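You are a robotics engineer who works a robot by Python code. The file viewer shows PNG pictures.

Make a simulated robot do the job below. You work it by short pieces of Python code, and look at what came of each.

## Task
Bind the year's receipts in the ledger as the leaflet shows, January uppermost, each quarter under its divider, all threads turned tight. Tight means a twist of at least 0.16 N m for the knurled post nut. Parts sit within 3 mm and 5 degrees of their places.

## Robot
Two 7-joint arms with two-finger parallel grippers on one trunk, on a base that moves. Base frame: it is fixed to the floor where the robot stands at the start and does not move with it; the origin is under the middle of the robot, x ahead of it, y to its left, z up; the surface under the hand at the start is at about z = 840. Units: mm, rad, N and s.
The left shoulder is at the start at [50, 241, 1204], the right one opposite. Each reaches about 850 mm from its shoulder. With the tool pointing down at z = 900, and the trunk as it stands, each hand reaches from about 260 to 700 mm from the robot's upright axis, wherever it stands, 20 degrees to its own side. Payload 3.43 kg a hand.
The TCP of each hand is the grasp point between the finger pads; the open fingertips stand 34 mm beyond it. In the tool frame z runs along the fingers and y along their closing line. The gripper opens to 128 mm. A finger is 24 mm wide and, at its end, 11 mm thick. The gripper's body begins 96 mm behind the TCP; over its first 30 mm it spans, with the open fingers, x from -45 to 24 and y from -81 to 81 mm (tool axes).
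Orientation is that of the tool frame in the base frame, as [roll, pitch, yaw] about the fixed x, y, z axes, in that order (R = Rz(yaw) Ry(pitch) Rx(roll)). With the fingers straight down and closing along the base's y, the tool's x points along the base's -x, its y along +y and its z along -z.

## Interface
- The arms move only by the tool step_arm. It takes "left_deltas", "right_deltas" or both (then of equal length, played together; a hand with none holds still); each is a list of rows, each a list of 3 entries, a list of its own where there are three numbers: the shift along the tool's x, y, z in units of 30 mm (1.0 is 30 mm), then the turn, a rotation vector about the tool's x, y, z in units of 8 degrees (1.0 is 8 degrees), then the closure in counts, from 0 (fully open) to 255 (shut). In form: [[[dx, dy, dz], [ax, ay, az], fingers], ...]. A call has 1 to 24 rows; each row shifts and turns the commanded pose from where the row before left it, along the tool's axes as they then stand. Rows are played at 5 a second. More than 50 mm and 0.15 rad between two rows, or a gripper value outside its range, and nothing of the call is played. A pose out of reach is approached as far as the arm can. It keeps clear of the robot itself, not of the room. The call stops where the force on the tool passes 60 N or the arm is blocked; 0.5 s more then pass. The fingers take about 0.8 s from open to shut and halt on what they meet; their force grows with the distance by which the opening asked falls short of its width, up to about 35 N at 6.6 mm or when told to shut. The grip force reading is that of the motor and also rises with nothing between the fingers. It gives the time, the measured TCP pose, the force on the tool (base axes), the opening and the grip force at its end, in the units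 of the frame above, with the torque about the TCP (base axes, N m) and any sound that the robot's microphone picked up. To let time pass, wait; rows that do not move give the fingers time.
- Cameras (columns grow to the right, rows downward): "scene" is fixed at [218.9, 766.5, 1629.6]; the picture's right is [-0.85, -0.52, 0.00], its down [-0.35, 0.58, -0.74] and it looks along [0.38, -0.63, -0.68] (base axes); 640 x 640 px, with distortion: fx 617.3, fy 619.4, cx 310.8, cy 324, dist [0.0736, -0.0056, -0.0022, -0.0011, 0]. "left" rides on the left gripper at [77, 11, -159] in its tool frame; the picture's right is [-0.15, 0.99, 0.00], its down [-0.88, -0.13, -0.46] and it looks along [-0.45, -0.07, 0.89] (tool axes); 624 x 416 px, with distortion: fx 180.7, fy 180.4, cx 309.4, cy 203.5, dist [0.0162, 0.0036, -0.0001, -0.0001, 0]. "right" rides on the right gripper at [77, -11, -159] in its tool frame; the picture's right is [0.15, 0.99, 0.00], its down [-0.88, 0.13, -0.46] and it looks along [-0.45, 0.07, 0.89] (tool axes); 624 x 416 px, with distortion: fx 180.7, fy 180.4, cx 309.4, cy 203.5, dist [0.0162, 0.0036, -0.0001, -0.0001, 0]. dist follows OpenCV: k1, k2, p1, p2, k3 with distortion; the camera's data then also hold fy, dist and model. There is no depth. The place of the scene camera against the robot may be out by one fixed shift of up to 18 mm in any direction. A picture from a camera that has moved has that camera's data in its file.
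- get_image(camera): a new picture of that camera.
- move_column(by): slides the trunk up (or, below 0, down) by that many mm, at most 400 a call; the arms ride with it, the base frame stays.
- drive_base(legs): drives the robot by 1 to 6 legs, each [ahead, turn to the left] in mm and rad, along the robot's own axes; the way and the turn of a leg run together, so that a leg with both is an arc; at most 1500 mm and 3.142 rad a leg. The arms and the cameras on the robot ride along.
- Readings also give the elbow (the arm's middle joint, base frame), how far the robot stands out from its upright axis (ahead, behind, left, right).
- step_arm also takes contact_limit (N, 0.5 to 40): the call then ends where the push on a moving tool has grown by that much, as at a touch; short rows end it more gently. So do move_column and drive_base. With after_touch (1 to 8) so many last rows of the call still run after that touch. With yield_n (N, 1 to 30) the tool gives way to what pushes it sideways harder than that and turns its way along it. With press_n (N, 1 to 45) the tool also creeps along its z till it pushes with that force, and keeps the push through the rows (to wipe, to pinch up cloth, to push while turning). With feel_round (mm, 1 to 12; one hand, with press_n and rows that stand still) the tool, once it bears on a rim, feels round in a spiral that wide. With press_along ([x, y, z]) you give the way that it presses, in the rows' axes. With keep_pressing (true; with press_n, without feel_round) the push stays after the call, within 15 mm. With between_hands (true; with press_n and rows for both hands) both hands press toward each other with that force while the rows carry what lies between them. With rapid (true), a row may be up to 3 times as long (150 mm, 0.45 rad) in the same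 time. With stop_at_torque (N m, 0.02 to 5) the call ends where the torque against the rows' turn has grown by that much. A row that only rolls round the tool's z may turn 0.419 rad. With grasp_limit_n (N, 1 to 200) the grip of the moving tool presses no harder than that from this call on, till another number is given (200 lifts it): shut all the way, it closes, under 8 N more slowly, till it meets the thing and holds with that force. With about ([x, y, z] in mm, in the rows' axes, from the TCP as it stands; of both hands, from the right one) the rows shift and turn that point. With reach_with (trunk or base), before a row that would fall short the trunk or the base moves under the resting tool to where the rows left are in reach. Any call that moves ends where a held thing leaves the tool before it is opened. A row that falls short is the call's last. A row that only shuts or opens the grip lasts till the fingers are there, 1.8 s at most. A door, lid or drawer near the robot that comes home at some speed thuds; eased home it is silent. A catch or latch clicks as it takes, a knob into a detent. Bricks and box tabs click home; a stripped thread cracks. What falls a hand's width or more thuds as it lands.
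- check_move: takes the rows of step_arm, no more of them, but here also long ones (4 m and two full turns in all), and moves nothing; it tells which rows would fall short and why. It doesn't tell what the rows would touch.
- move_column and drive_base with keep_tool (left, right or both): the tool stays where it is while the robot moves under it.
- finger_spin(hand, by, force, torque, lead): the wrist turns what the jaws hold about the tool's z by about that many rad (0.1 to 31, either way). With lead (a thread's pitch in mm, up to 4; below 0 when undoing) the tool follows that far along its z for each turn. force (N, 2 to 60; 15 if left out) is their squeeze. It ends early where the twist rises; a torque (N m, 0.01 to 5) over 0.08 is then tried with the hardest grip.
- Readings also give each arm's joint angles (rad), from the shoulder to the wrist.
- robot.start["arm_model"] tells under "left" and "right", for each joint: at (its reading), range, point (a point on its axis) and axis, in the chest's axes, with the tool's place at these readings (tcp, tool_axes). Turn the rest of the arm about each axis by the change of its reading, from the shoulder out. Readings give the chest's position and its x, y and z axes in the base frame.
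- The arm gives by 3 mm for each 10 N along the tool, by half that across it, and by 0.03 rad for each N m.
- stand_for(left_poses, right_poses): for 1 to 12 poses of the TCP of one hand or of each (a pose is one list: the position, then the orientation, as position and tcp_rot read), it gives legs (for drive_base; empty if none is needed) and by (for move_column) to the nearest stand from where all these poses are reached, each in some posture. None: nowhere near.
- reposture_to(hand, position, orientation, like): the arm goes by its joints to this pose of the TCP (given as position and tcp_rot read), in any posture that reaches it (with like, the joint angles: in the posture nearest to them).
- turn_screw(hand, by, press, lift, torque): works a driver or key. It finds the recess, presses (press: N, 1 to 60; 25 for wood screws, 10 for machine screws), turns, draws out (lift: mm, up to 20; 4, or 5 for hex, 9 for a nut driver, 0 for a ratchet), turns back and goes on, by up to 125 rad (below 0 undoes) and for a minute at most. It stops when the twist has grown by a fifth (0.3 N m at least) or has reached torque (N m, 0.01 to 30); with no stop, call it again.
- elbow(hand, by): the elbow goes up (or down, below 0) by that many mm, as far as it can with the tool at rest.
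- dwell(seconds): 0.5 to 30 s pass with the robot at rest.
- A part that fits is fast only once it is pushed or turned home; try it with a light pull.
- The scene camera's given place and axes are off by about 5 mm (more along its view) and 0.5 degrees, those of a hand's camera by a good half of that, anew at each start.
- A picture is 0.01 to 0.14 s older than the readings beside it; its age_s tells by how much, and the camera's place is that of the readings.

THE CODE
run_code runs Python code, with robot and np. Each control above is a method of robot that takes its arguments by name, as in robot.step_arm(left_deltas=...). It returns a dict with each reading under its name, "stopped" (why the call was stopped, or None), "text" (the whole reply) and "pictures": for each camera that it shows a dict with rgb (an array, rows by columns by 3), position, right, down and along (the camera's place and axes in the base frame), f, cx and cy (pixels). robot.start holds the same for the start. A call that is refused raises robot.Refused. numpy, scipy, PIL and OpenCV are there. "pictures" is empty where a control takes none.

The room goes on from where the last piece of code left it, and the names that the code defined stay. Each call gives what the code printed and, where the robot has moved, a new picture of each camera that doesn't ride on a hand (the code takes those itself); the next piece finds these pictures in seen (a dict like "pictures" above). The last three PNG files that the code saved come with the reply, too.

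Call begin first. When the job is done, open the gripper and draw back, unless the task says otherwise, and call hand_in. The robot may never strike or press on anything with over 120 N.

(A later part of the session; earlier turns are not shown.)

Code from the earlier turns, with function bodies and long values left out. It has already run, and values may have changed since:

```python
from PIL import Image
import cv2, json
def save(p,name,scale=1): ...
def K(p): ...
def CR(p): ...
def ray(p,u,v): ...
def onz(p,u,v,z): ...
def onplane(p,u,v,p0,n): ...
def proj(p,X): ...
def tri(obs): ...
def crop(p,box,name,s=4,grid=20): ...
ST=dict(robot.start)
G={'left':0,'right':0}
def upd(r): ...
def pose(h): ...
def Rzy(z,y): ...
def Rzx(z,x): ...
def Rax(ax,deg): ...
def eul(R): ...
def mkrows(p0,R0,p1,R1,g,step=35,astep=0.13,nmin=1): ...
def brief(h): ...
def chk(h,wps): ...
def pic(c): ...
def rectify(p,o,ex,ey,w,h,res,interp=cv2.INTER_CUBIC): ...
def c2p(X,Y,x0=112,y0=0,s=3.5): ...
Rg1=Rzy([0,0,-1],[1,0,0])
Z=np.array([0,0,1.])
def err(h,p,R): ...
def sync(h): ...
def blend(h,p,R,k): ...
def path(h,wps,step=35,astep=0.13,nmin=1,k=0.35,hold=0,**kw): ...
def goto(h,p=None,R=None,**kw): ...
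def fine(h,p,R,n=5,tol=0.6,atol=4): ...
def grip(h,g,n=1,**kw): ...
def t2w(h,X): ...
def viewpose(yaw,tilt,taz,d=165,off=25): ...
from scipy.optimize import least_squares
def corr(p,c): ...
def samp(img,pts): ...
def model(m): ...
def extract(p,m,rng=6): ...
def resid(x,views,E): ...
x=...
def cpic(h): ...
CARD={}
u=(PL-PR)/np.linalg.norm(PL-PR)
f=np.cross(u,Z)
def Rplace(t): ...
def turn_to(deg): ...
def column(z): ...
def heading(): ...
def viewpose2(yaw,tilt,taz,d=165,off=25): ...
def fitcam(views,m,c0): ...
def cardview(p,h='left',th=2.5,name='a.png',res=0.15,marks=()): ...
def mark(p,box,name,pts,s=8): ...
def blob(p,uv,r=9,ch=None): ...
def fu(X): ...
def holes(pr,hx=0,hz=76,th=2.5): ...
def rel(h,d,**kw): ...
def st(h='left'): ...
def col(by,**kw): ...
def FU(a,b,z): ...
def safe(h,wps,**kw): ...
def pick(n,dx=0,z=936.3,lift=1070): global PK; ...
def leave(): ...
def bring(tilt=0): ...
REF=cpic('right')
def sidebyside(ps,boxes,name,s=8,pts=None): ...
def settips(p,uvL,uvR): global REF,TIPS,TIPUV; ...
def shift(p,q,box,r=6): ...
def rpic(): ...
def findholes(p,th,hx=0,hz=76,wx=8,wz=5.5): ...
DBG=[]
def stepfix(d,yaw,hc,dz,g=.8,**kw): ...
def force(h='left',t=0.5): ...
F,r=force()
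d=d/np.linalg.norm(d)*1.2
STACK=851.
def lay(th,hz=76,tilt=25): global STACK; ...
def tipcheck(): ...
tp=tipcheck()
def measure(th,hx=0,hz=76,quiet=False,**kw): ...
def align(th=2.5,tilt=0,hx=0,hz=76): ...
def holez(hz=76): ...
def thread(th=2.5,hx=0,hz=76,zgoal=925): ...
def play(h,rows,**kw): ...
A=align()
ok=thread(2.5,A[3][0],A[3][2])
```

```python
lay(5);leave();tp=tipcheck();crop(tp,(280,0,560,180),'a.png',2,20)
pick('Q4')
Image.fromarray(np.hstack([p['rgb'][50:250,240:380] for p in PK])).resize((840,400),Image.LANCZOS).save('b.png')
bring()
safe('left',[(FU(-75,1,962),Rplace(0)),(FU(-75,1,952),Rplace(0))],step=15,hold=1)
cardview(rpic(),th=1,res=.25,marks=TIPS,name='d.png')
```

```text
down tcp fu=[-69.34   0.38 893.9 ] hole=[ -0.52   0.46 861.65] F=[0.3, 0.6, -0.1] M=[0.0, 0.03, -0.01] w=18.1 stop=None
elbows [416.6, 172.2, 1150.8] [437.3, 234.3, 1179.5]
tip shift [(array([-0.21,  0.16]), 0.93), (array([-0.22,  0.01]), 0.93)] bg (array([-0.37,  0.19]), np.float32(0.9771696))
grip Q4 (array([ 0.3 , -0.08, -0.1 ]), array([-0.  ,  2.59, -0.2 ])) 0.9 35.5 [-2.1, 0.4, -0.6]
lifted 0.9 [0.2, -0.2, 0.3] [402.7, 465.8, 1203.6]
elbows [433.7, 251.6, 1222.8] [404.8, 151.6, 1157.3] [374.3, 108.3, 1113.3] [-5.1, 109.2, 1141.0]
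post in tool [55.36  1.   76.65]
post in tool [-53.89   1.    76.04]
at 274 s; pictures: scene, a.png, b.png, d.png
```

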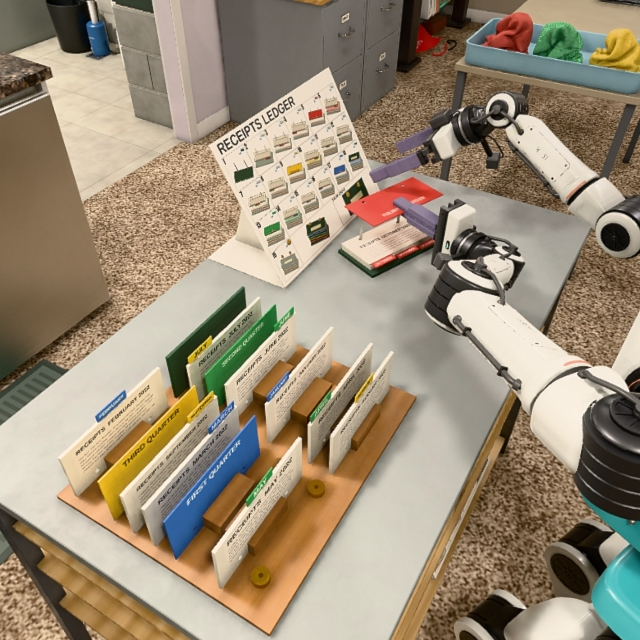

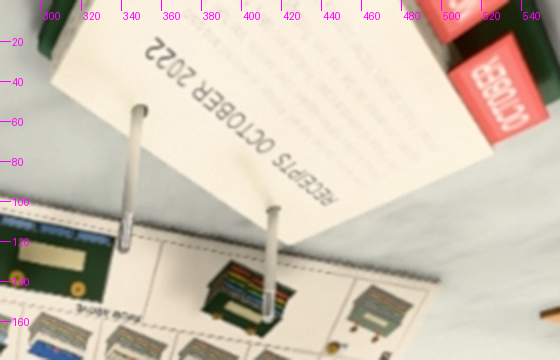

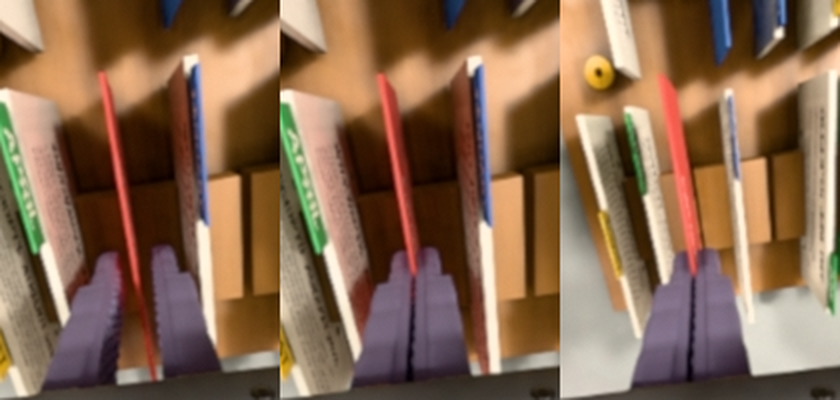

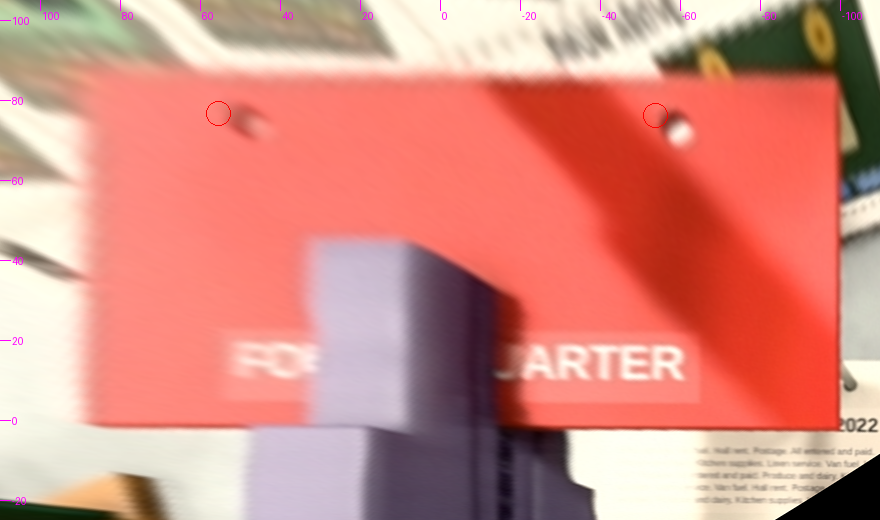

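```python
DBG.clear();A=measure(1,-4,74)
Image.fromarray(np.hstack(DBG)).resize((672,336),Image.LANCZOS).save('h.png')
```

```text
z=952.2 eL=(1.1,5.3) eR=(2.9,5.2) sp=108.9 tool=-4.9,74.1 sc=[49, 92]
at 274 s; pictures: h.png
```

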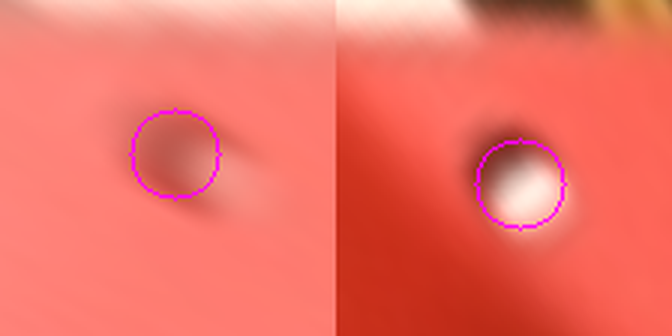

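```python
def edgefit(p,th,L=190,W=None,x0=-4,z0=43,W0=89,rng=5):
    pp,RR=pose('left');img=p['rgb'].astype(float)
    def edges(m):
        Rm=RR@Rax([0,1,0],m[3]);c=pp+RR@np.array([m[0],th+m[1],m[2]]);w=m[4] if W is None else W;ex,ey,ez=Rm.T
        return [(c+ez*w/2,ex*L/2,ez),(c-ez*w/2,ex*L/2,-ez),(c+ex*L/2,ez*w/2,ex),(c-ex*L/2,ez*w/2,-ex)],c,Rm
    m=np.array([x0,0,z0,0,W0]);o=p['position']
    for it,rg in enumerate((rng+3,rng,rng-1)):
        E=[];es,c,Rm=edges(m)
        for ei,(c0,d,n) in enumerate(es):
            vis=(o-c0)@n>0
            for s in np.linspace(-.92,.92,24):
                if ei==1 and -.5<s<.65: continue
                X=c0+s*d-(RR[:,1]*2*th if vis else 0);a,b,cn=proj(p,[X,X+d*.01,X+n])
                if not(rg+1<a[1]<235 and rg<a[0]<620-rg): continue
                t=(b-a)/np.linalg.norm(b-a);nn=np.array([-t[1],t[0]]);nn*=np.sign(nn@(cn-a))
                ss=np.arange(-rg,rg+.01,.1);v=np.stack([samp(img[...,k],a+ss[:,None]*nn) for k in range(3)],1)
                mn=v.min(1)
                if mn[-8:].min()<165 or mn[-1]-mn[0]<50: continue
                dv=np.convolve(np.gradient(mn),np.ones(9)/9,'same');i=np.argmax(dv);w=np.clip(dv-dv[i]*.4,0,None)*(abs(ss-ss[i])<2.5)
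                E.append((ei,vis,ray(p,*(a+nn*(w@ss/w.sum())))))
        def res(m):
            es,c,Rm=edges(m);r=[]
            for ei,vis,d in E:
                A=es[ei][0]-(RR[:,1]*2*th if vis else 0);N=np.cross(A-o,es[ei][1]);N/=np.linalg.norm(N);r.append(180*N@d)
            return np.r_[r,m[1]*.3,(m[4]-W0)*.02]
        s=least_squares(res,m,loss='soft_l1',f_scale=.4);m=s.x
    return m,edges(m),np.bincount([e[0] for e in E],minlength=4),np.std(s.fun)
p=rpic();m,(es,c,Rm),cnt,sd=edgefit(p,1);print(m,cnt,sd)
for uv in [proj(p,t2w('left',[-59.3,1,73.2]))[0]]:
    print('R hole in card frame',(onplane(p,*uv,c,Rm[:,1])-c)@Rm)
hs=[c+Rm@np.array([s,0,32]) for s in (54,-54)]
sidebyside([p],[tuple(int(v) for v in (a-15,b-12,a+15,b+12)) for a,b in proj(p,hs)],'a.png',16,hs+[h+Rm@np.array([3.7*np.cos(t),0,3.7*np.sin(t)]) for h in hs for t in np.arange(0,6.28,1.57)])
```

```text
[-3.6  -0.73 43.34 -0.26 88.08] [ 7  9 17 12] 0.3046845719876883
R hole in card frame [-54.74   0.    31.28]
at 274 s; pictures: a.png
```

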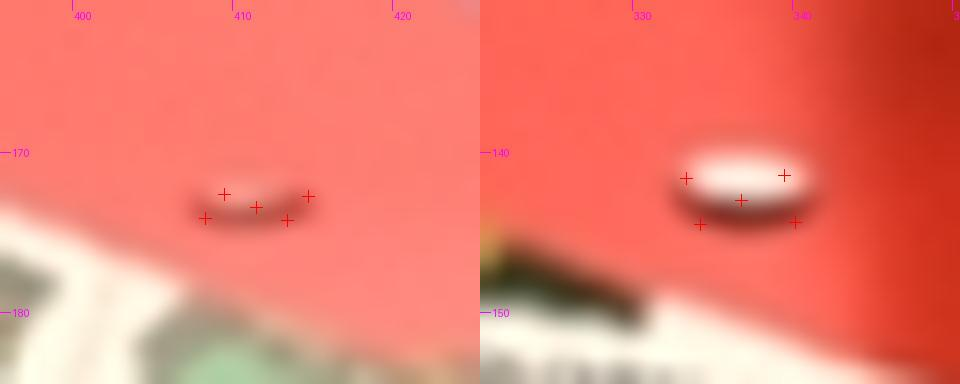

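```python
TIPZ=933.5;settips(REF,(414.2,158.2),(342.0,123.6))
measure_h=measure
EDGE=dict(L=190,W=88,off=32)
def measure_e(th,hx=0,hz=76,**kw):
    p=rpic();m,(es,c,Rm),cnt,sd=edgefit(p,th,L=EDGE['L'],W=EDGE['W'],x0=hx,z0=hz-EDGE['off'],W0=EDGE['W'])
    H=np.array([c+Rm@np.array([s,0,EDGE['off']]) for s in (54,-54)]);pp,RR=pose('left');l=(H.mean(0)-pp)@RR
    DBG.append(findholes(p,th,l[0],l[2])[2])
    Hb=H-RR[:,1]*th;e=TIPS-Hb;e[:,2]=0;d=e.mean(0);yaw=-((e[0]-e[1])@f)/108
    print(f"  z={Hb[:,2].mean():.1f} eL=({e[0]@f:.1f},{e[0]@u:.1f}) eR=({e[1]@f:.1f},{e[1]@u:.1f}) dy={m[1]:.1f} tool={l[0]:.1f},{l[2]:.1f} n={cnt} sd={sd:.2f}")
    return d,yaw,Hb.mean(0),l,np.abs(np.linalg.norm(e,axis=1)).max(),108,([100,100] if cnt[2]>3 and cnt[3]>3 and cnt[0]+cnt[1]>5 and sd<1 else [0,0])
measure=measure_e
A=align(1,0,-3.6,75.3);ok=thread(1,A[3][0],A[3][2]);print(ok,st())
```

```text
tips [  0.19  52.9  933.5 ] [ -0.29 -55.22 933.5 ] 108.12498607210041
  z=949.1 eL=(0.3,-1.5) eR=(0.3,-1.7) dy=1.3 tool=-4.8,74.4 n=[15  9 18 13] sd=0.14
  z=943.5 eL=(0.1,-0.3) eR=(0.1,-0.4) dy=-0.2 tool=-4.4,74.8 n=[16  6 23 15] sd=0.48
  z=939.9 eL=(-0.1,-0.6) eR=(-0.1,-0.7) dy=0.4 tool=-4.0,74.1 n=[17  8 21 17] sd=0.35
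  z=937.7 eL=(-0.2,-0.4) eR=(-0.1,-0.6) dy=0.3 tool=-4.5,74.9 n=[19  4 20 21] sd=0.35
  thread 922.5 [-0.06  0.34  0.04]
True tcp fu=[-74.95   2.37 922.7 ] hole=[  1.05   2.31 922.53] F=[0.1, -0.2, 0.3] M=[-0.02, 0.0, 0.02] w=0.9 stop=None
at 280 s; pictures: scene, h.png, a.png
```

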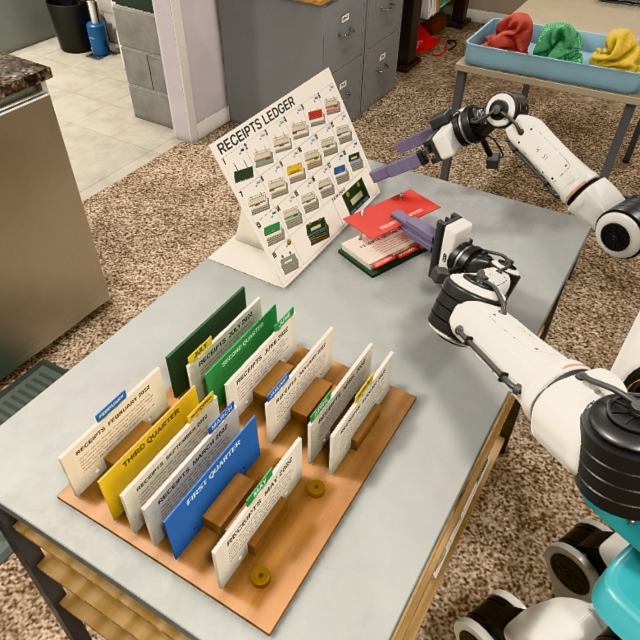

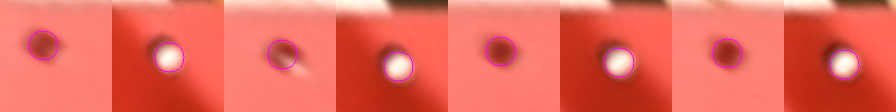

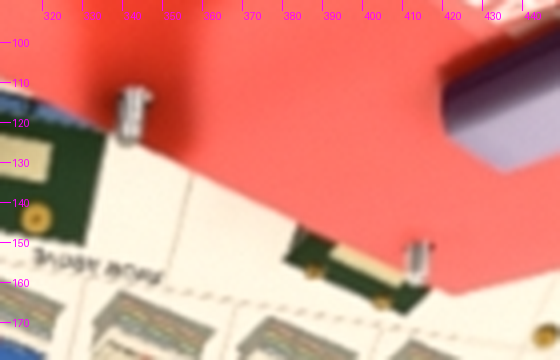

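```python
def lay(th,hz=76,tilt=25):
    global STACK
    p,R=pose('left');t0=np.degrees(np.arcsin(-R[2,2]));thin=th<3
    w=10 if thin else 18
    zend=STACK+(34 if thin else 37)
    G['left']=235 if thin else 219
    a=-hz*np.cos(np.radians(t0))
    z1=max(p[2]+1,STACK+34*np.sin(np.radians(t0+5))+w/2+11+4,STACK+w/2+21)
    r=path('left',[(FU(a+1,0.5,z1),Rplace(t0+5))],nmin=4,contact_limit=8)
    if r['stopped']: raise Exception(st())
    z2=max(925,zend)
    r=path('left',[(FU(-hz+6,0.5,z2),Rplace(tilt))],astep=.06,contact_limit=8)
    if r['stopped']: raise Exception(st())
    if z2-zend>1:
        r=goto('left',FU(-hz+6,0.5,zend),Rplace(tilt),step=5,contact_limit=5,k=.5)
        if r['stopped']: raise Exception(st())
    a=cpic('left');print('down',st())
    r=goto('left',FU(-hz-62,0.5,zend),Rplace(tilt),step=5,contact_limit=5,hold=1)
    if r['stopped']: raise Exception(st())
    b=cpic('left');STACK+=th
    global LAYP;LAYP=(a,b)
def summary(tp=None):
    ims=[cv2.resize(q['rgb'][60:250,230:400],(340,380),interpolation=cv2.INTER_CUBIC) for q in LAYP]
    if tp is not None: ims.append(cv2.resize(tp['rgb'][0:190,280:560],(560,380),interpolation=cv2.INTER_CUBIC))
    Image.fromarray(np.hstack(ims)).save('c.png')
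def cycle(prev_th,n,tilt=0,zgoal=925):
    global measure,A
    if prev_th:
        lay(prev_th);leave();summary(tipcheck())
    pick(n);bring(tilt)
    q=n[0]=='Q';measure=measure_e if q else measure_h;th=1 if q else 2.5
    A=align(th,tilt,-2 if q else -1,75.3);ok=thread(th,A[3][0],A[3][2],zgoal);print(n,ok,st())
cycle(2,'Sep')
```

```text
down tcp fu=[-71.91   1.73 894.8 ] hole=[ -3.13   1.68 862.48] F=[0.6, -0.5, 0.4] M=[-0.01, 0.05, 0.0] w=9.8 stop=None
elbows [416.9, 170.2, 1156.1] [438.9, 237.0, 1186.3]
tip shift [(array([-0.17,  0.05]), 0.92), (array([-0.15,  0.05]), 0.93)] bg (array([-0.2 ,  0.08]), np.float32(0.99061304))
grip Sep (array([-0.32, -0.54, -0.9 ]), array([-1.  ,  3.59, -1.2 ])) 4.0 34.8 [-0.9, 0.1, 0.4]
lifted 4.0 [-0.4, 0.2, -0.8] [375.5, 502.8, 1179.7]
elbows [434.5, 251.4, 1213.3] [412.9, 157.1, 1147.3] [380.2, 111.5, 1102.8] [-3.1, 108.4, 1134.1]
  z=954.0 eL=(-0.3,-0.9) eR=(0.3,-1.2) sp=106.7 tool=-3.7,74.2 sc=[79, 163]
  z=943.0 eL=(-1.6,-1.7) eR=(-1.1,-1.4) sp=109.4 tool=-0.9,77.6 sc=[108, 151]
  z=941.1 eL=(-2.3,-1.3) eR=(-2.0,-1.3) sp=108.1 tool=0.6,76.6 sc=[99, 162]
  z=939.6 eL=(-1.0,-0.5) eR=(-0.4,-0.4) sp=108.5 tool=-1.4,76.6 sc=[118, 178]
  z=936.6 eL=(-0.3,-0.3) eR=(-0.6,-0.1) sp=108.7 tool=-0.1,76.9 sc=[147, 182]
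  thread 924.4 [-0.05  0.03 -0.96]
Sep True tcp fu=[-76.75  -2.1  924.5 ] hole=[ -0.75  -1.24 924.41] F=[-0.3, -0.1, -0.7] M=[0.01, 0.02, 0.0] w=4.0 stop=None
at 316 s; pictures: scene, c.png, h.png, a.png
```

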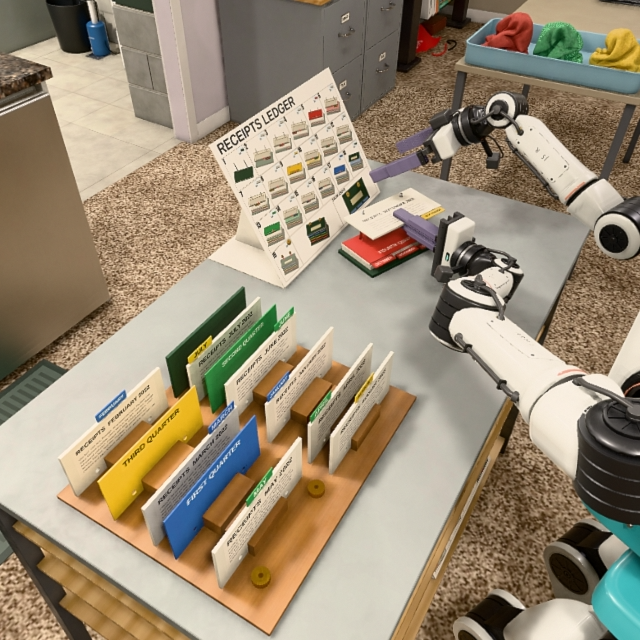

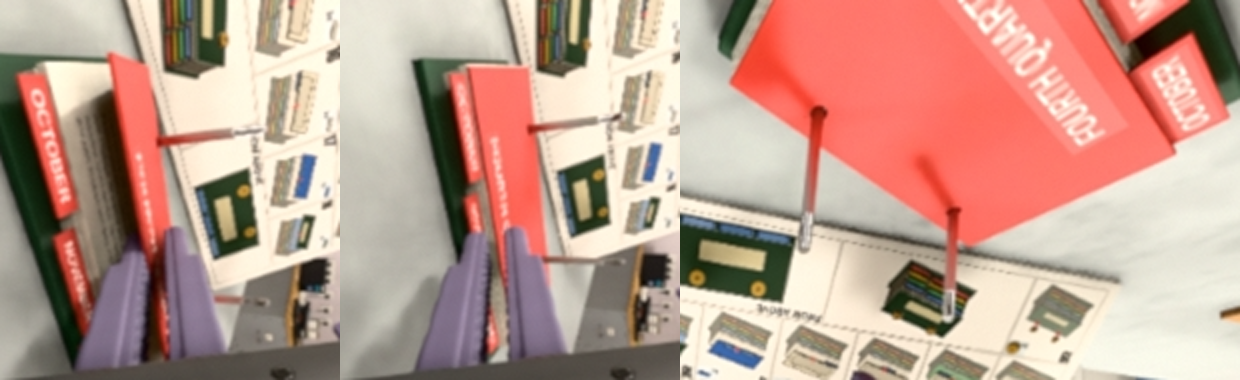

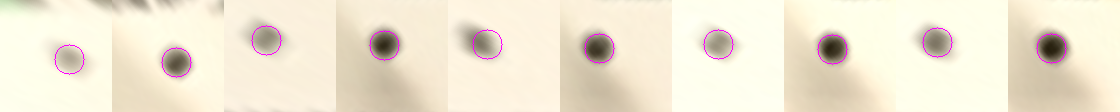

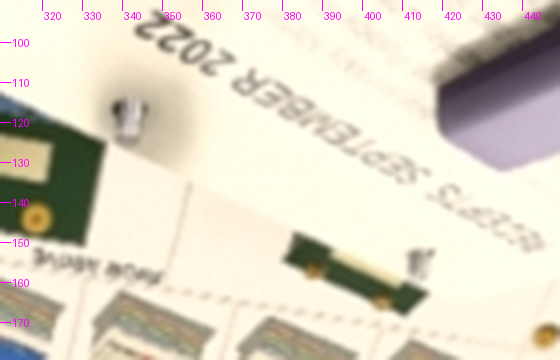

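```python
def align(th=2.5,tilt=0,hx=0,hz=76):
    DBG.clear();R=Rplace(tilt);o=-R[:,2]*hz-R[:,0]*hx
    safe('left',[(FU(0,0,962)+o,R),(FU(0,0,950)+o,R)],step=15,hold=1)
    d,yaw,hc,l,em,sp,sc=measure(th,hx,hz);hx,hz=.6*l[0]+.4*hx,.5*l[2]+.5*hz
    if min(sc)<25 or abs(sp-108)>3.5: raise Exception('holes not found')
    for zt in (945,941.5,939.5,938,937):
        stepfix(d,yaw,hc,min(-.5,zt+th-2.5-hc[2]),g=.7 if zt>942 else .5,hold=1,**({'contact_limit':4} if zt<940 else {}))
        d,yaw,hc,l,em,sp,sc=measure(th,hx,hz,wx=6.5,wz=5.5)
        if min(sc)<25 or abs(sp-108)>3.5: raise Exception('holes not found')
        if (zt<940 and em<.8) or ST['stopped']: break
    Image.fromarray(np.hstack(DBG)).save('h.jpg')
    return d,yaw,hc,np.array([hx,th,hz]),em,sp,sc
def reachable(n):
    x,y=CARD[n];return chk('left',[([x,y,1020],Rg1),([x,y,934],Rg1),([x+3,y,1073],Rg1)])['text']
cycle(5,'Aug')
```

```text
down tcp fu=[-69.69   1.   898.8 ] hole=[ -0.68   0.57 866.97] F=[-1.1, -0.8, -0.4] M=[-0.03, -0.05, -0.02] w=18.0 stop=None
elbows [417.8, 175.2, 1138.3] [437.4, 229.9, 1170.1]
tip shift [(array([ 0.03, -0.03]), 0.96), (array([-0.05, -0.1 ]), 0.96)] bg (array([-0.2 ,  0.12]), np.float32(0.9894224))
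grip Aug (array([-0.16, -1.03,  0.9 ]), array([-1.  ,  1.59, -4.2 ])) 4.3 34.8 [0.0, 0.5, -0.5]
lifted 4.3 [0.3, -0.6, -1.1] [391.5, 481.5, 1198.1]
elbows [433.8, 244.5, 1220.4] [403.7, 148.6, 1159.4] [380.5, 112.8, 1108.0] [-4.1, 108.5, 1138.1]
  z=951.0 eL=(-0.1,0.7) eR=(0.6,0.8) sp=108.5 tool=-3.9,74.8 sc=[110, 155]
  z=944.3 eL=(0.1,-1.8) eR=(0.3,-1.6) sp=109.2 tool=-1.7,75.4 sc=[114, 160]
  z=941.9 eL=(-0.7,0.3) eR=(-0.6,0.2) sp=107.9 tool=-2.9,74.6 sc=[129, 175]
  z=939.1 eL=(-0.6,0.5) eR=(-0.2,0.5) sp=108.2 tool=-2.2,75.1 sc=[120, 165]
  thread 923.8 [-0.41  0.15 -0.8 ]
Aug True tcp fu=[-72.94   0.25 924.3 ] hole=[  3.05   0.8  923.83] F=[0.6, 0.1, 0.0] M=[0.04, -0.02, 0.0] w=4.3 stop=None
at 352 s; pictures: scene, c.png, a.png
```

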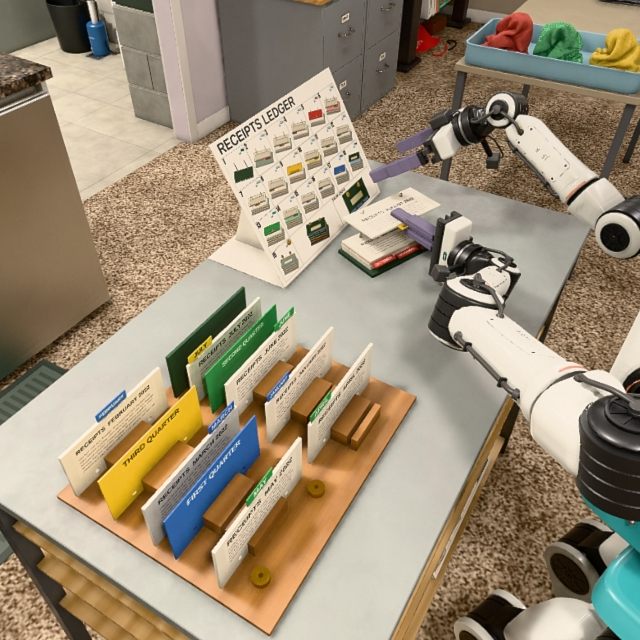

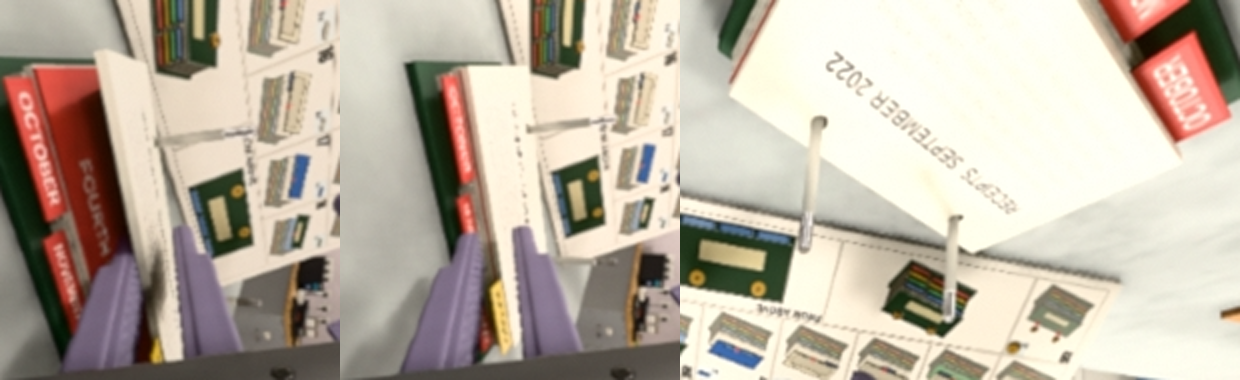

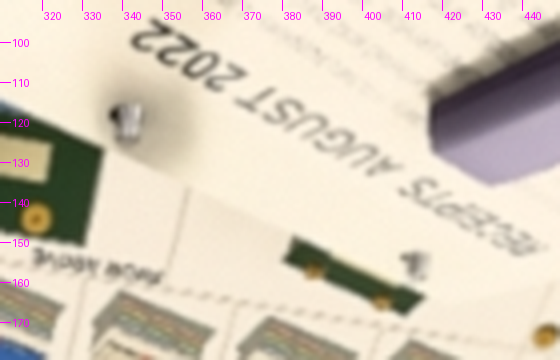

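```python
lay(5);leave();tp=tipcheck();summary(tp)
for n in ['Jul','Q3','Jun','May','Apr','Q2','Mar','Feb','Jan','Q1','Cov']: print(n,reachable(n)[:250])
def stackz(p):
    out=[]
    for T_ in TIPS:
        zs=np.arange(850,925,.25);print(proj(p,[[*T_[:2],STACK]]))
stackz(tp);print(STACK)
```

```text
down tcp fu=[-68.65   1.08 905.6 ] hole=[  0.39   0.93 873.83] F=[0.0, 0.0, -0.8] M=[0.01, 0.04, -0.03] w=18.0 stop=None
elbows [415.1, 171.2, 1139.0] [442.4, 234.7, 1171.7]
tip shift [(array([-0.19, -0.03]), 0.92), (array([-0.04,  0.04]), 0.93)] bg (array([-0.26,  0.17]), np.float32(0.9840295))
Jul every row is in reach
Q3 every row is in reach
Jun every row is in reach
May left hand would fall short: row 5 (row 5: joint 6 at its end (1 is at the shoulder); short by 30.0 mm and 0.0 rad; another posture of the arm reaches the last pose; with reach_with the robot looks for a place from which the rows are in reach)
Apr every row is in reach
Q2 every row is in reach
Mar every row is in reach
Feb left hand would fall short: row 3, 4, 5 (row 3: the arm is stretched; short by 27.0 mm and 0.0 rad; no clear posture reaches the last pose from here; it does with the base 100.0 mm ahead and 0.0 to the left; it does with the tool turned by [0.367, -0
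Jan every row is in reach
Q1 every row is in reach
Cov left hand would fall short: row 2, 3, 4 (row 2: the arm is stretched; short by 28.0 mm and 0.0 rad; no clear posture reaches the last pose from here; it does with the base 100.0 mm ahead and 0.0 to the left; it does with the tool turned by [0.0, -0.5
[[416.1  110.75]]
[[347.83  63.  ]]
873.0
at 363 s; pictures: scene, c.png
```

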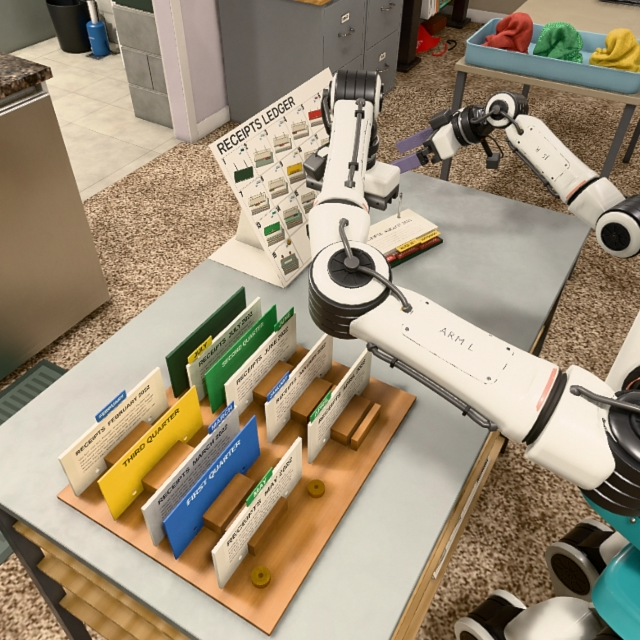

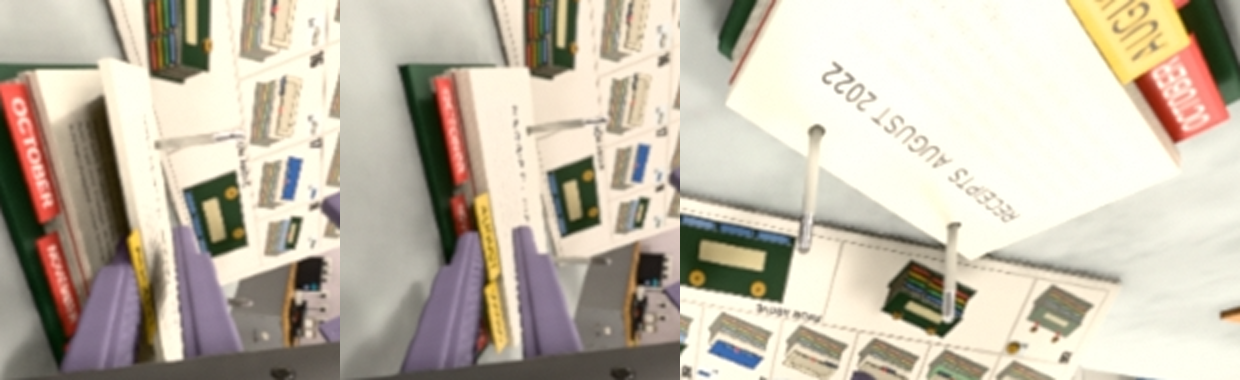

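```python
cycle(0,'Jul')
```

```text
grip Jul (array([-0.29,  0.38,  0.5 ]), array([1.  , 0.59, 1.8 ])) 4.2 34.8 [2.0, 0.3, 0.0]
lifted 4.2 [1.0, -0.7, 0.5] [441.6, 314.4, 1213.7]
elbows [439.1, 246.3, 1202.2] [408.7, 156.9, 1132.5] [378.0, 118.1, 1099.7] [-3.9, 107.9, 1144.5]
  z=951.4 eL=(1.6,-2.5) eR=(2.4,-2.5) sp=108.2 tool=-2.0,75.7 sc=[115, 148]
  z=944.7 eL=(0.9,-1.2) eR=(1.6,-0.7) sp=110.0 tool=-0.3,76.1 sc=[109, 157]
  z=941.4 eL=(0.5,0.1) eR=(0.0,0.2) sp=108.3 tool=-1.9,74.8 sc=[127, 159]
  z=939.9 eL=(0.5,-0.0) eR=(0.2,0.1) sp=108.6 tool=-1.8,73.8 sc=[127, 192]
  thread 924.5 [-0.24  0.19 -0.92]
Jul True tcp fu=[-74.25  -0.8  924.5 ] hole=[  1.74   0.06 924.48] F=[-0.5, -0.3, -0.7] M=[0.0, 0.04, 0.0] w=4.2 stop=None
at 387 s; pictures: scene, a.png
```

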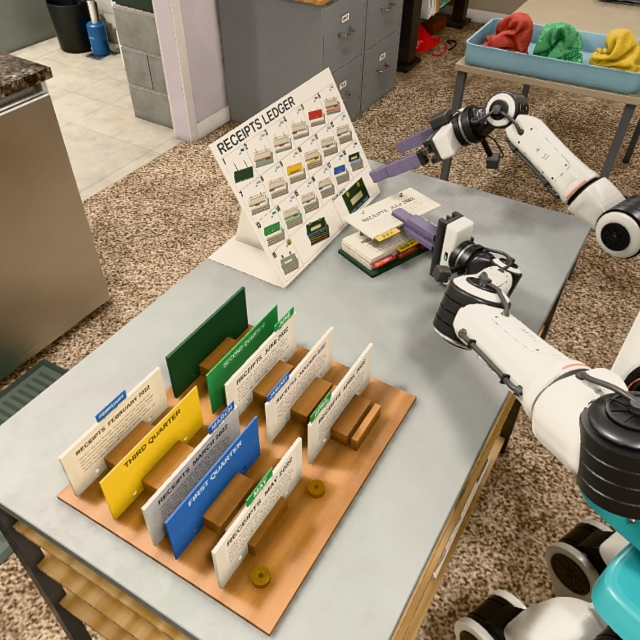

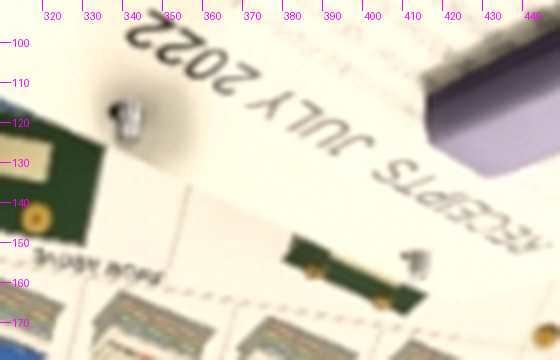

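```python
cycle(5,'Q3')
```

```text
down tcp fu=[-69.31  -0.25 908.1 ] hole=[ -0.72  -0.13 875.37] F=[-1.1, 0.3, -0.1] M=[0.02, -0.01, 0.02] w=17.8 stop=None
elbows [421.0, 170.3, 1146.6] [436.6, 235.3, 1173.5]
tip shift [(array([-0.14, -0.04]), 0.92), (array([-0.09,  0.02]), 0.92)] bg (array([-0.29,  0.18]), np.float32(0.98258555))
grip Q3 (array([ 0.56,  0.48, -1.2 ]), array([2.  , 1.59, 0.79])) 0.9 35.3 [-2.2, -1.0, 0.4]
lifted 0.9 [-0.5, -0.7, -0.4] [396.2, 471.1, 1191.8]
elbows [435.9, 247.8, 1204.4] [411.8, 159.6, 1140.3] [379.8, 118.6, 1101.0] [-2.8, 108.5, 1143.9]
  z=953.1 eL=(3.4,-4.3) eR=(2.9,-4.4) dy=1.4 tool=1.2,74.1 n=[ 9  5 16  6] sd=0.50
  z=943.9 eL=(1.7,-1.9) eR=(1.7,-2.0) dy=1.4 tool=1.2,74.3 n=[16  4 23 13] sd=0.56
  z=940.5 eL=(-0.2,0.3) eR=(-0.4,0.1) dy=1.6 tool=0.1,73.6 n=[16  4 20 14] sd=0.64
  z=936.9 eL=(-1.5,-0.7) eR=(-1.3,-0.8) dy=2.2 tool=1.4,72.6 n=[19  4 18 15] sd=0.44
  z=936.6 eL=(-1.2,0.1) eR=(-0.8,-0.0) dy=0.8 tool=0.7,74.6 n=[19  4 19 17] sd=0.53
  z=935.5 eL=(-1.1,-0.1) eR=(-0.9,-0.2) dy=0.9 tool=0.9,74.1 n=[19  4 19 16] sd=0.65
  thread 923.7 [-0.27 -0.14 -0.17]
Q3 True tcp fu=[-73.26  -2.23 923.3 ] hole=[  2.74  -2.29 923.66] F=[-0.7, -0.3, -0.4] M=[-0.01, 0.0, -0.02] w=0.9 stop=None
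at 425 s; pictures: scene, c.png, a.png
```

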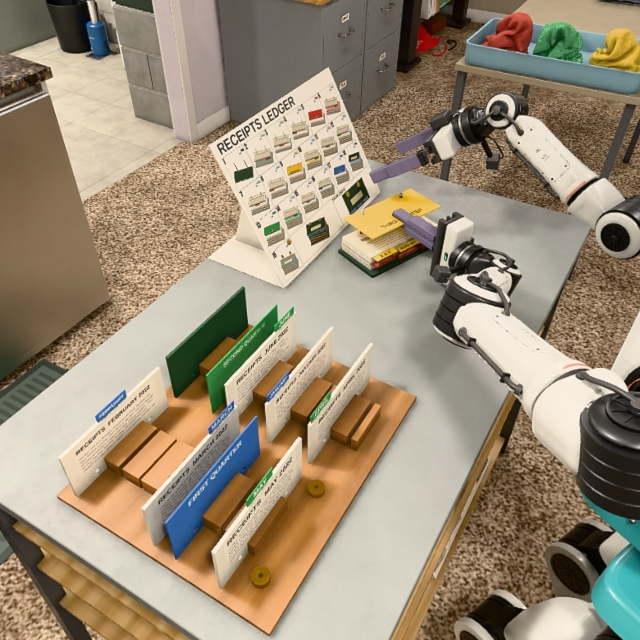

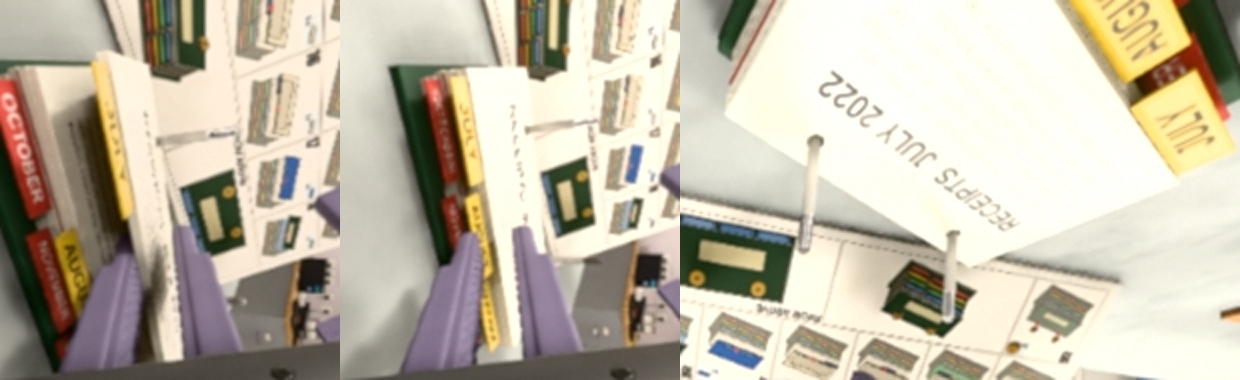

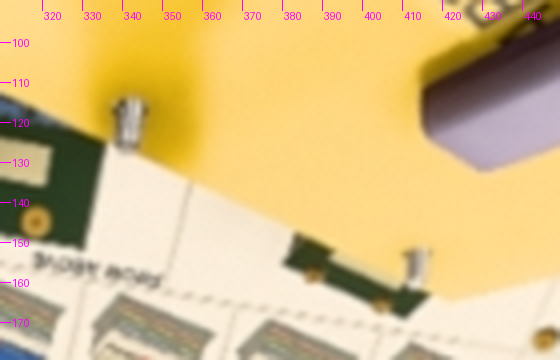

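```python
cycle(2,'Jun');print(STACK)
```

```text
down tcp fu=[-69.96  -1.05 911.5 ] hole=[ -1.05  -0.97 879.46] F=[-0.9, -0.2, -0.2] M=[-0.01, 0.0, -0.02] w=9.7 stop=None
elbows [416.6, 169.2, 1154.9] [438.6, 238.8, 1186.3]
tip shift [(array([-0.36,  0.34]), 0.95), (array([-0.29,  0.22]), 0.92)] bg (array([-0.27,  0.91]), np.float32(0.9831909))
grip Jun (array([-0.27, -0.78,  0.  ]), array([-2.  ,  3.59, -1.2 ])) 4.1 35.5 [2.8, 1.4, -0.5]
lifted 4.1 [0.0, -0.1, -0.5] [426.0, 401.5, 1204.5]
elbows [435.9, 247.0, 1211.2] [409.6, 156.6, 1143.9] [381.4, 114.4, 1102.8] [-3.3, 108.9, 1135.9]
  z=949.5 eL=(0.1,0.2) eR=(0.2,0.5) sp=109.4 tool=-2.4,75.5 sc=[109, 165]
  z=945.3 eL=(-0.1,-0.1) eR=(0.1,0.1) sp=109.0 tool=-1.9,75.5 sc=[126, 163]
  z=942.2 eL=(0.4,0.8) eR=(0.6,0.9) sp=108.7 tool=-3.3,76.1 sc=[119, 176]
  z=938.3 eL=(-1.1,0.3) eR=(-0.9,0.3) sp=107.9 tool=-3.2,74.4 sc=[123, 178]
  z=938.4 eL=(1.2,0.5) eR=(1.1,0.8) sp=109.3 tool=-2.1,76.4 sc=[110, 189]
  z=937.3 eL=(-0.1,-0.9) eR=(-0.3,-0.8) sp=108.7 tool=-2.6,75.0 sc=[140, 187]
  thread 924.0 [ 0.27 -0.15 -0.5 ]
Jun True tcp fu=[-74.5    0.93 924.  ] hole=[  1.5    1.18 923.98] F=[-0.2, 0.0, -0.3] M=[0.03, 0.05, -0.03] w=4.1 stop=None
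880.0
at 459 s; pictures: scene, c.png, a.png
```

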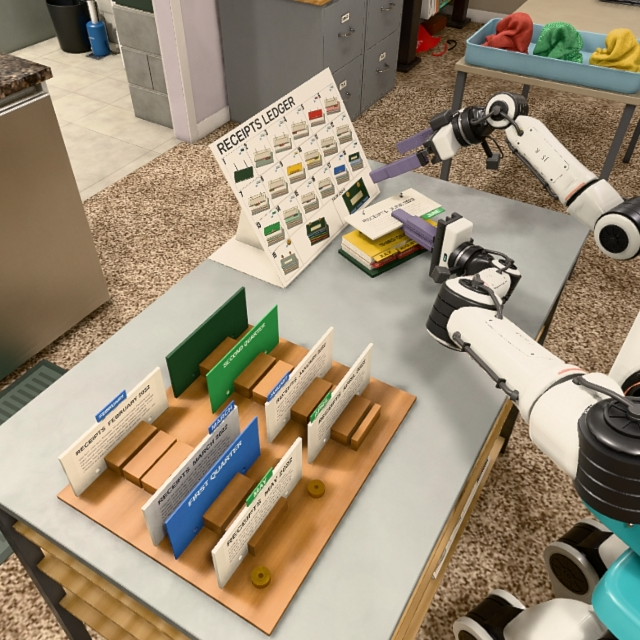

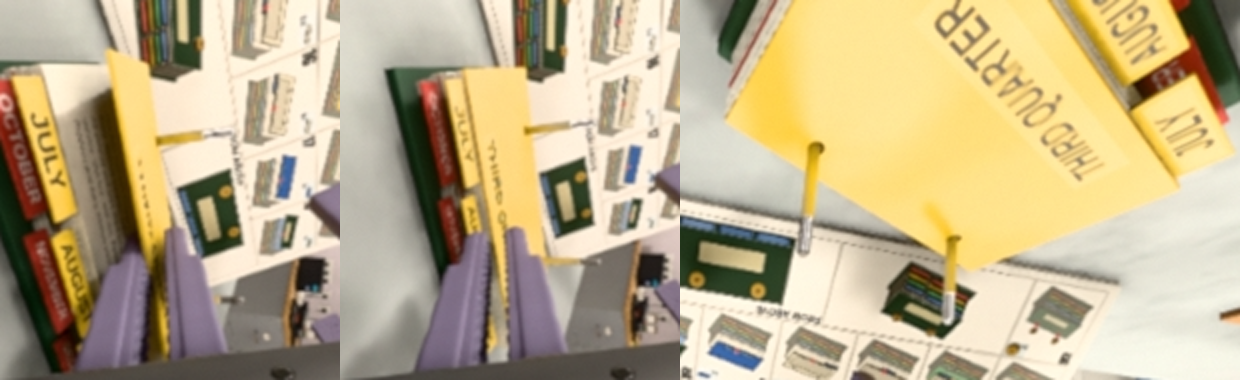

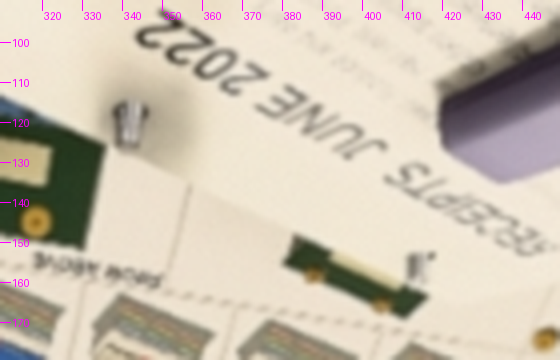

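```python
lay(5);leave();summary(tipcheck())
x,y=CARD['May']
Rt=Rax([0,1,0],-15)@Rg1
print(chk('left',[([x,y,1020],Rg1),([x,y,934],Rg1),([x,y,1025],Rg1),([x-10,y-10,1065],Rt),([600,60,1075],Rg1)])['text'])
print(chk('left',[([x,y,1020],Rg1),([x,y,934],Rg1),([x,y,1025],Rg1),([x-10,y-10,1065],Rt),([560,200,1075],Rt),([600,60,1075],Rg1)])['text'])
```

```text
STOP stopped in row 2 (left hand): the force on the tool changed by as much as w
Traceback (most recent call last):
  File "code52", line 2, in <module>
    lay(5);leave();summary(tipcheck())
    ~~~^^^
  File "code46", line 17, in lay
    if r['stopped']: raise Exception(st())
                     ^^^^^^^^^^^^^^^^^^^^^
Exception: tcp fu=[-72.11   0.58 929.1 ] hole=[ -2.59   0.76 898.37] F=[-3.7, 2.1, 5.9] M=[-0.17, -0.33, 0.06] w=19.7 stop=stopped in row 2 (left hand): the force on the tool changed by as much as was asked; the commanded pose now lies on the row's line, as far along as the tool got
at 463 s; pictures: scene
```

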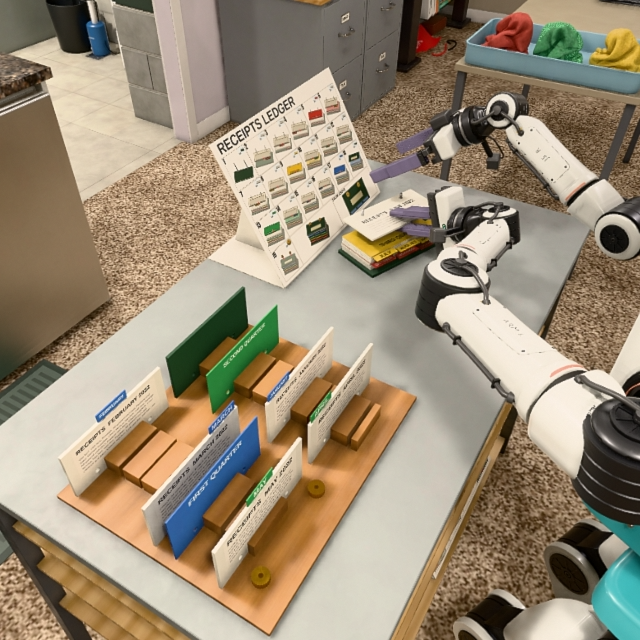

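```python
pr=rpic();pl=cpic('left')
crop(pr,(280,40,520,200),'a.png',4.5,20);crop(pl,(220,50,380,250),'b.png',4.5,20)
```

```text
at 463 s; pictures: a.png, b.png
```

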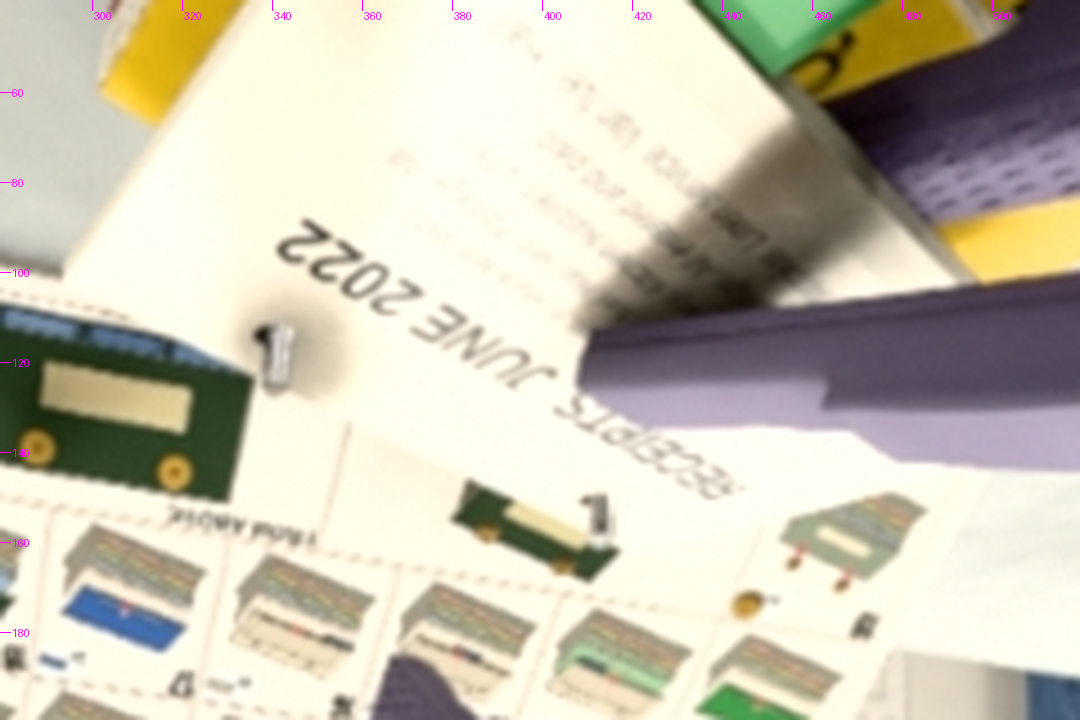

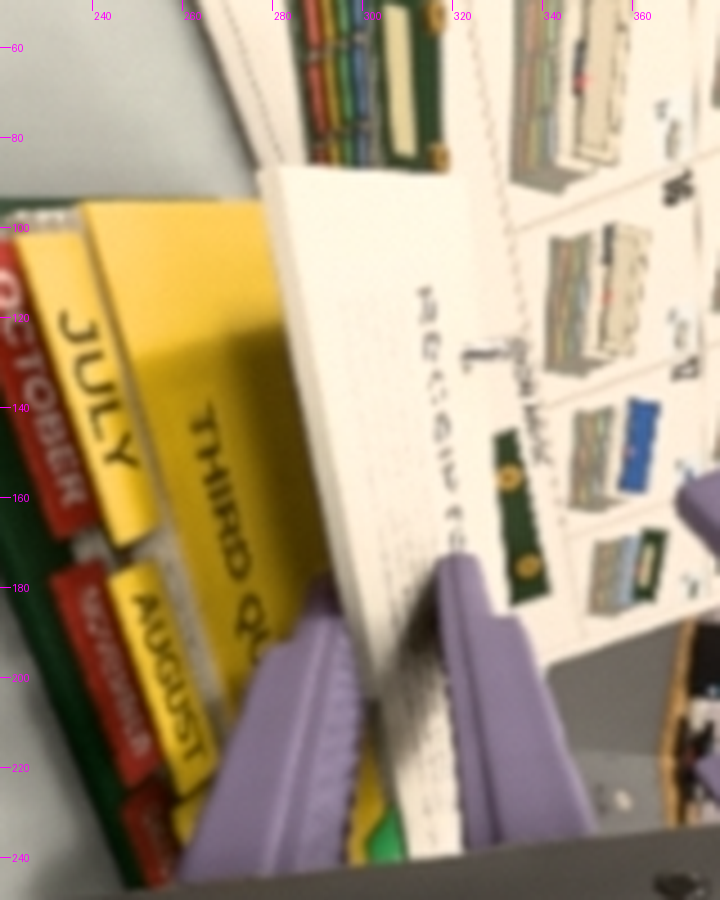

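```python
G['left']=212
rel('left',Z*3-f*2.0+u*1.0,k=0,nmin=3,hold=2);print(st())
pr=rpic();pl=cpic('left')
crop(pr,(280,40,520,200),'a.png',3,20);crop(pl,(220,50,380,250),'b.png',3,20)
```

```text
tcp fu=[-72.91   2.09 925.3 ] hole=[ -4.03   1.94 893.19] F=[-0.6, 0.7, -1.8] M=[0.0, -0.03, -0.02] w=21.1 stop=None
at 465 s; pictures: scene, a.png, b.png
```

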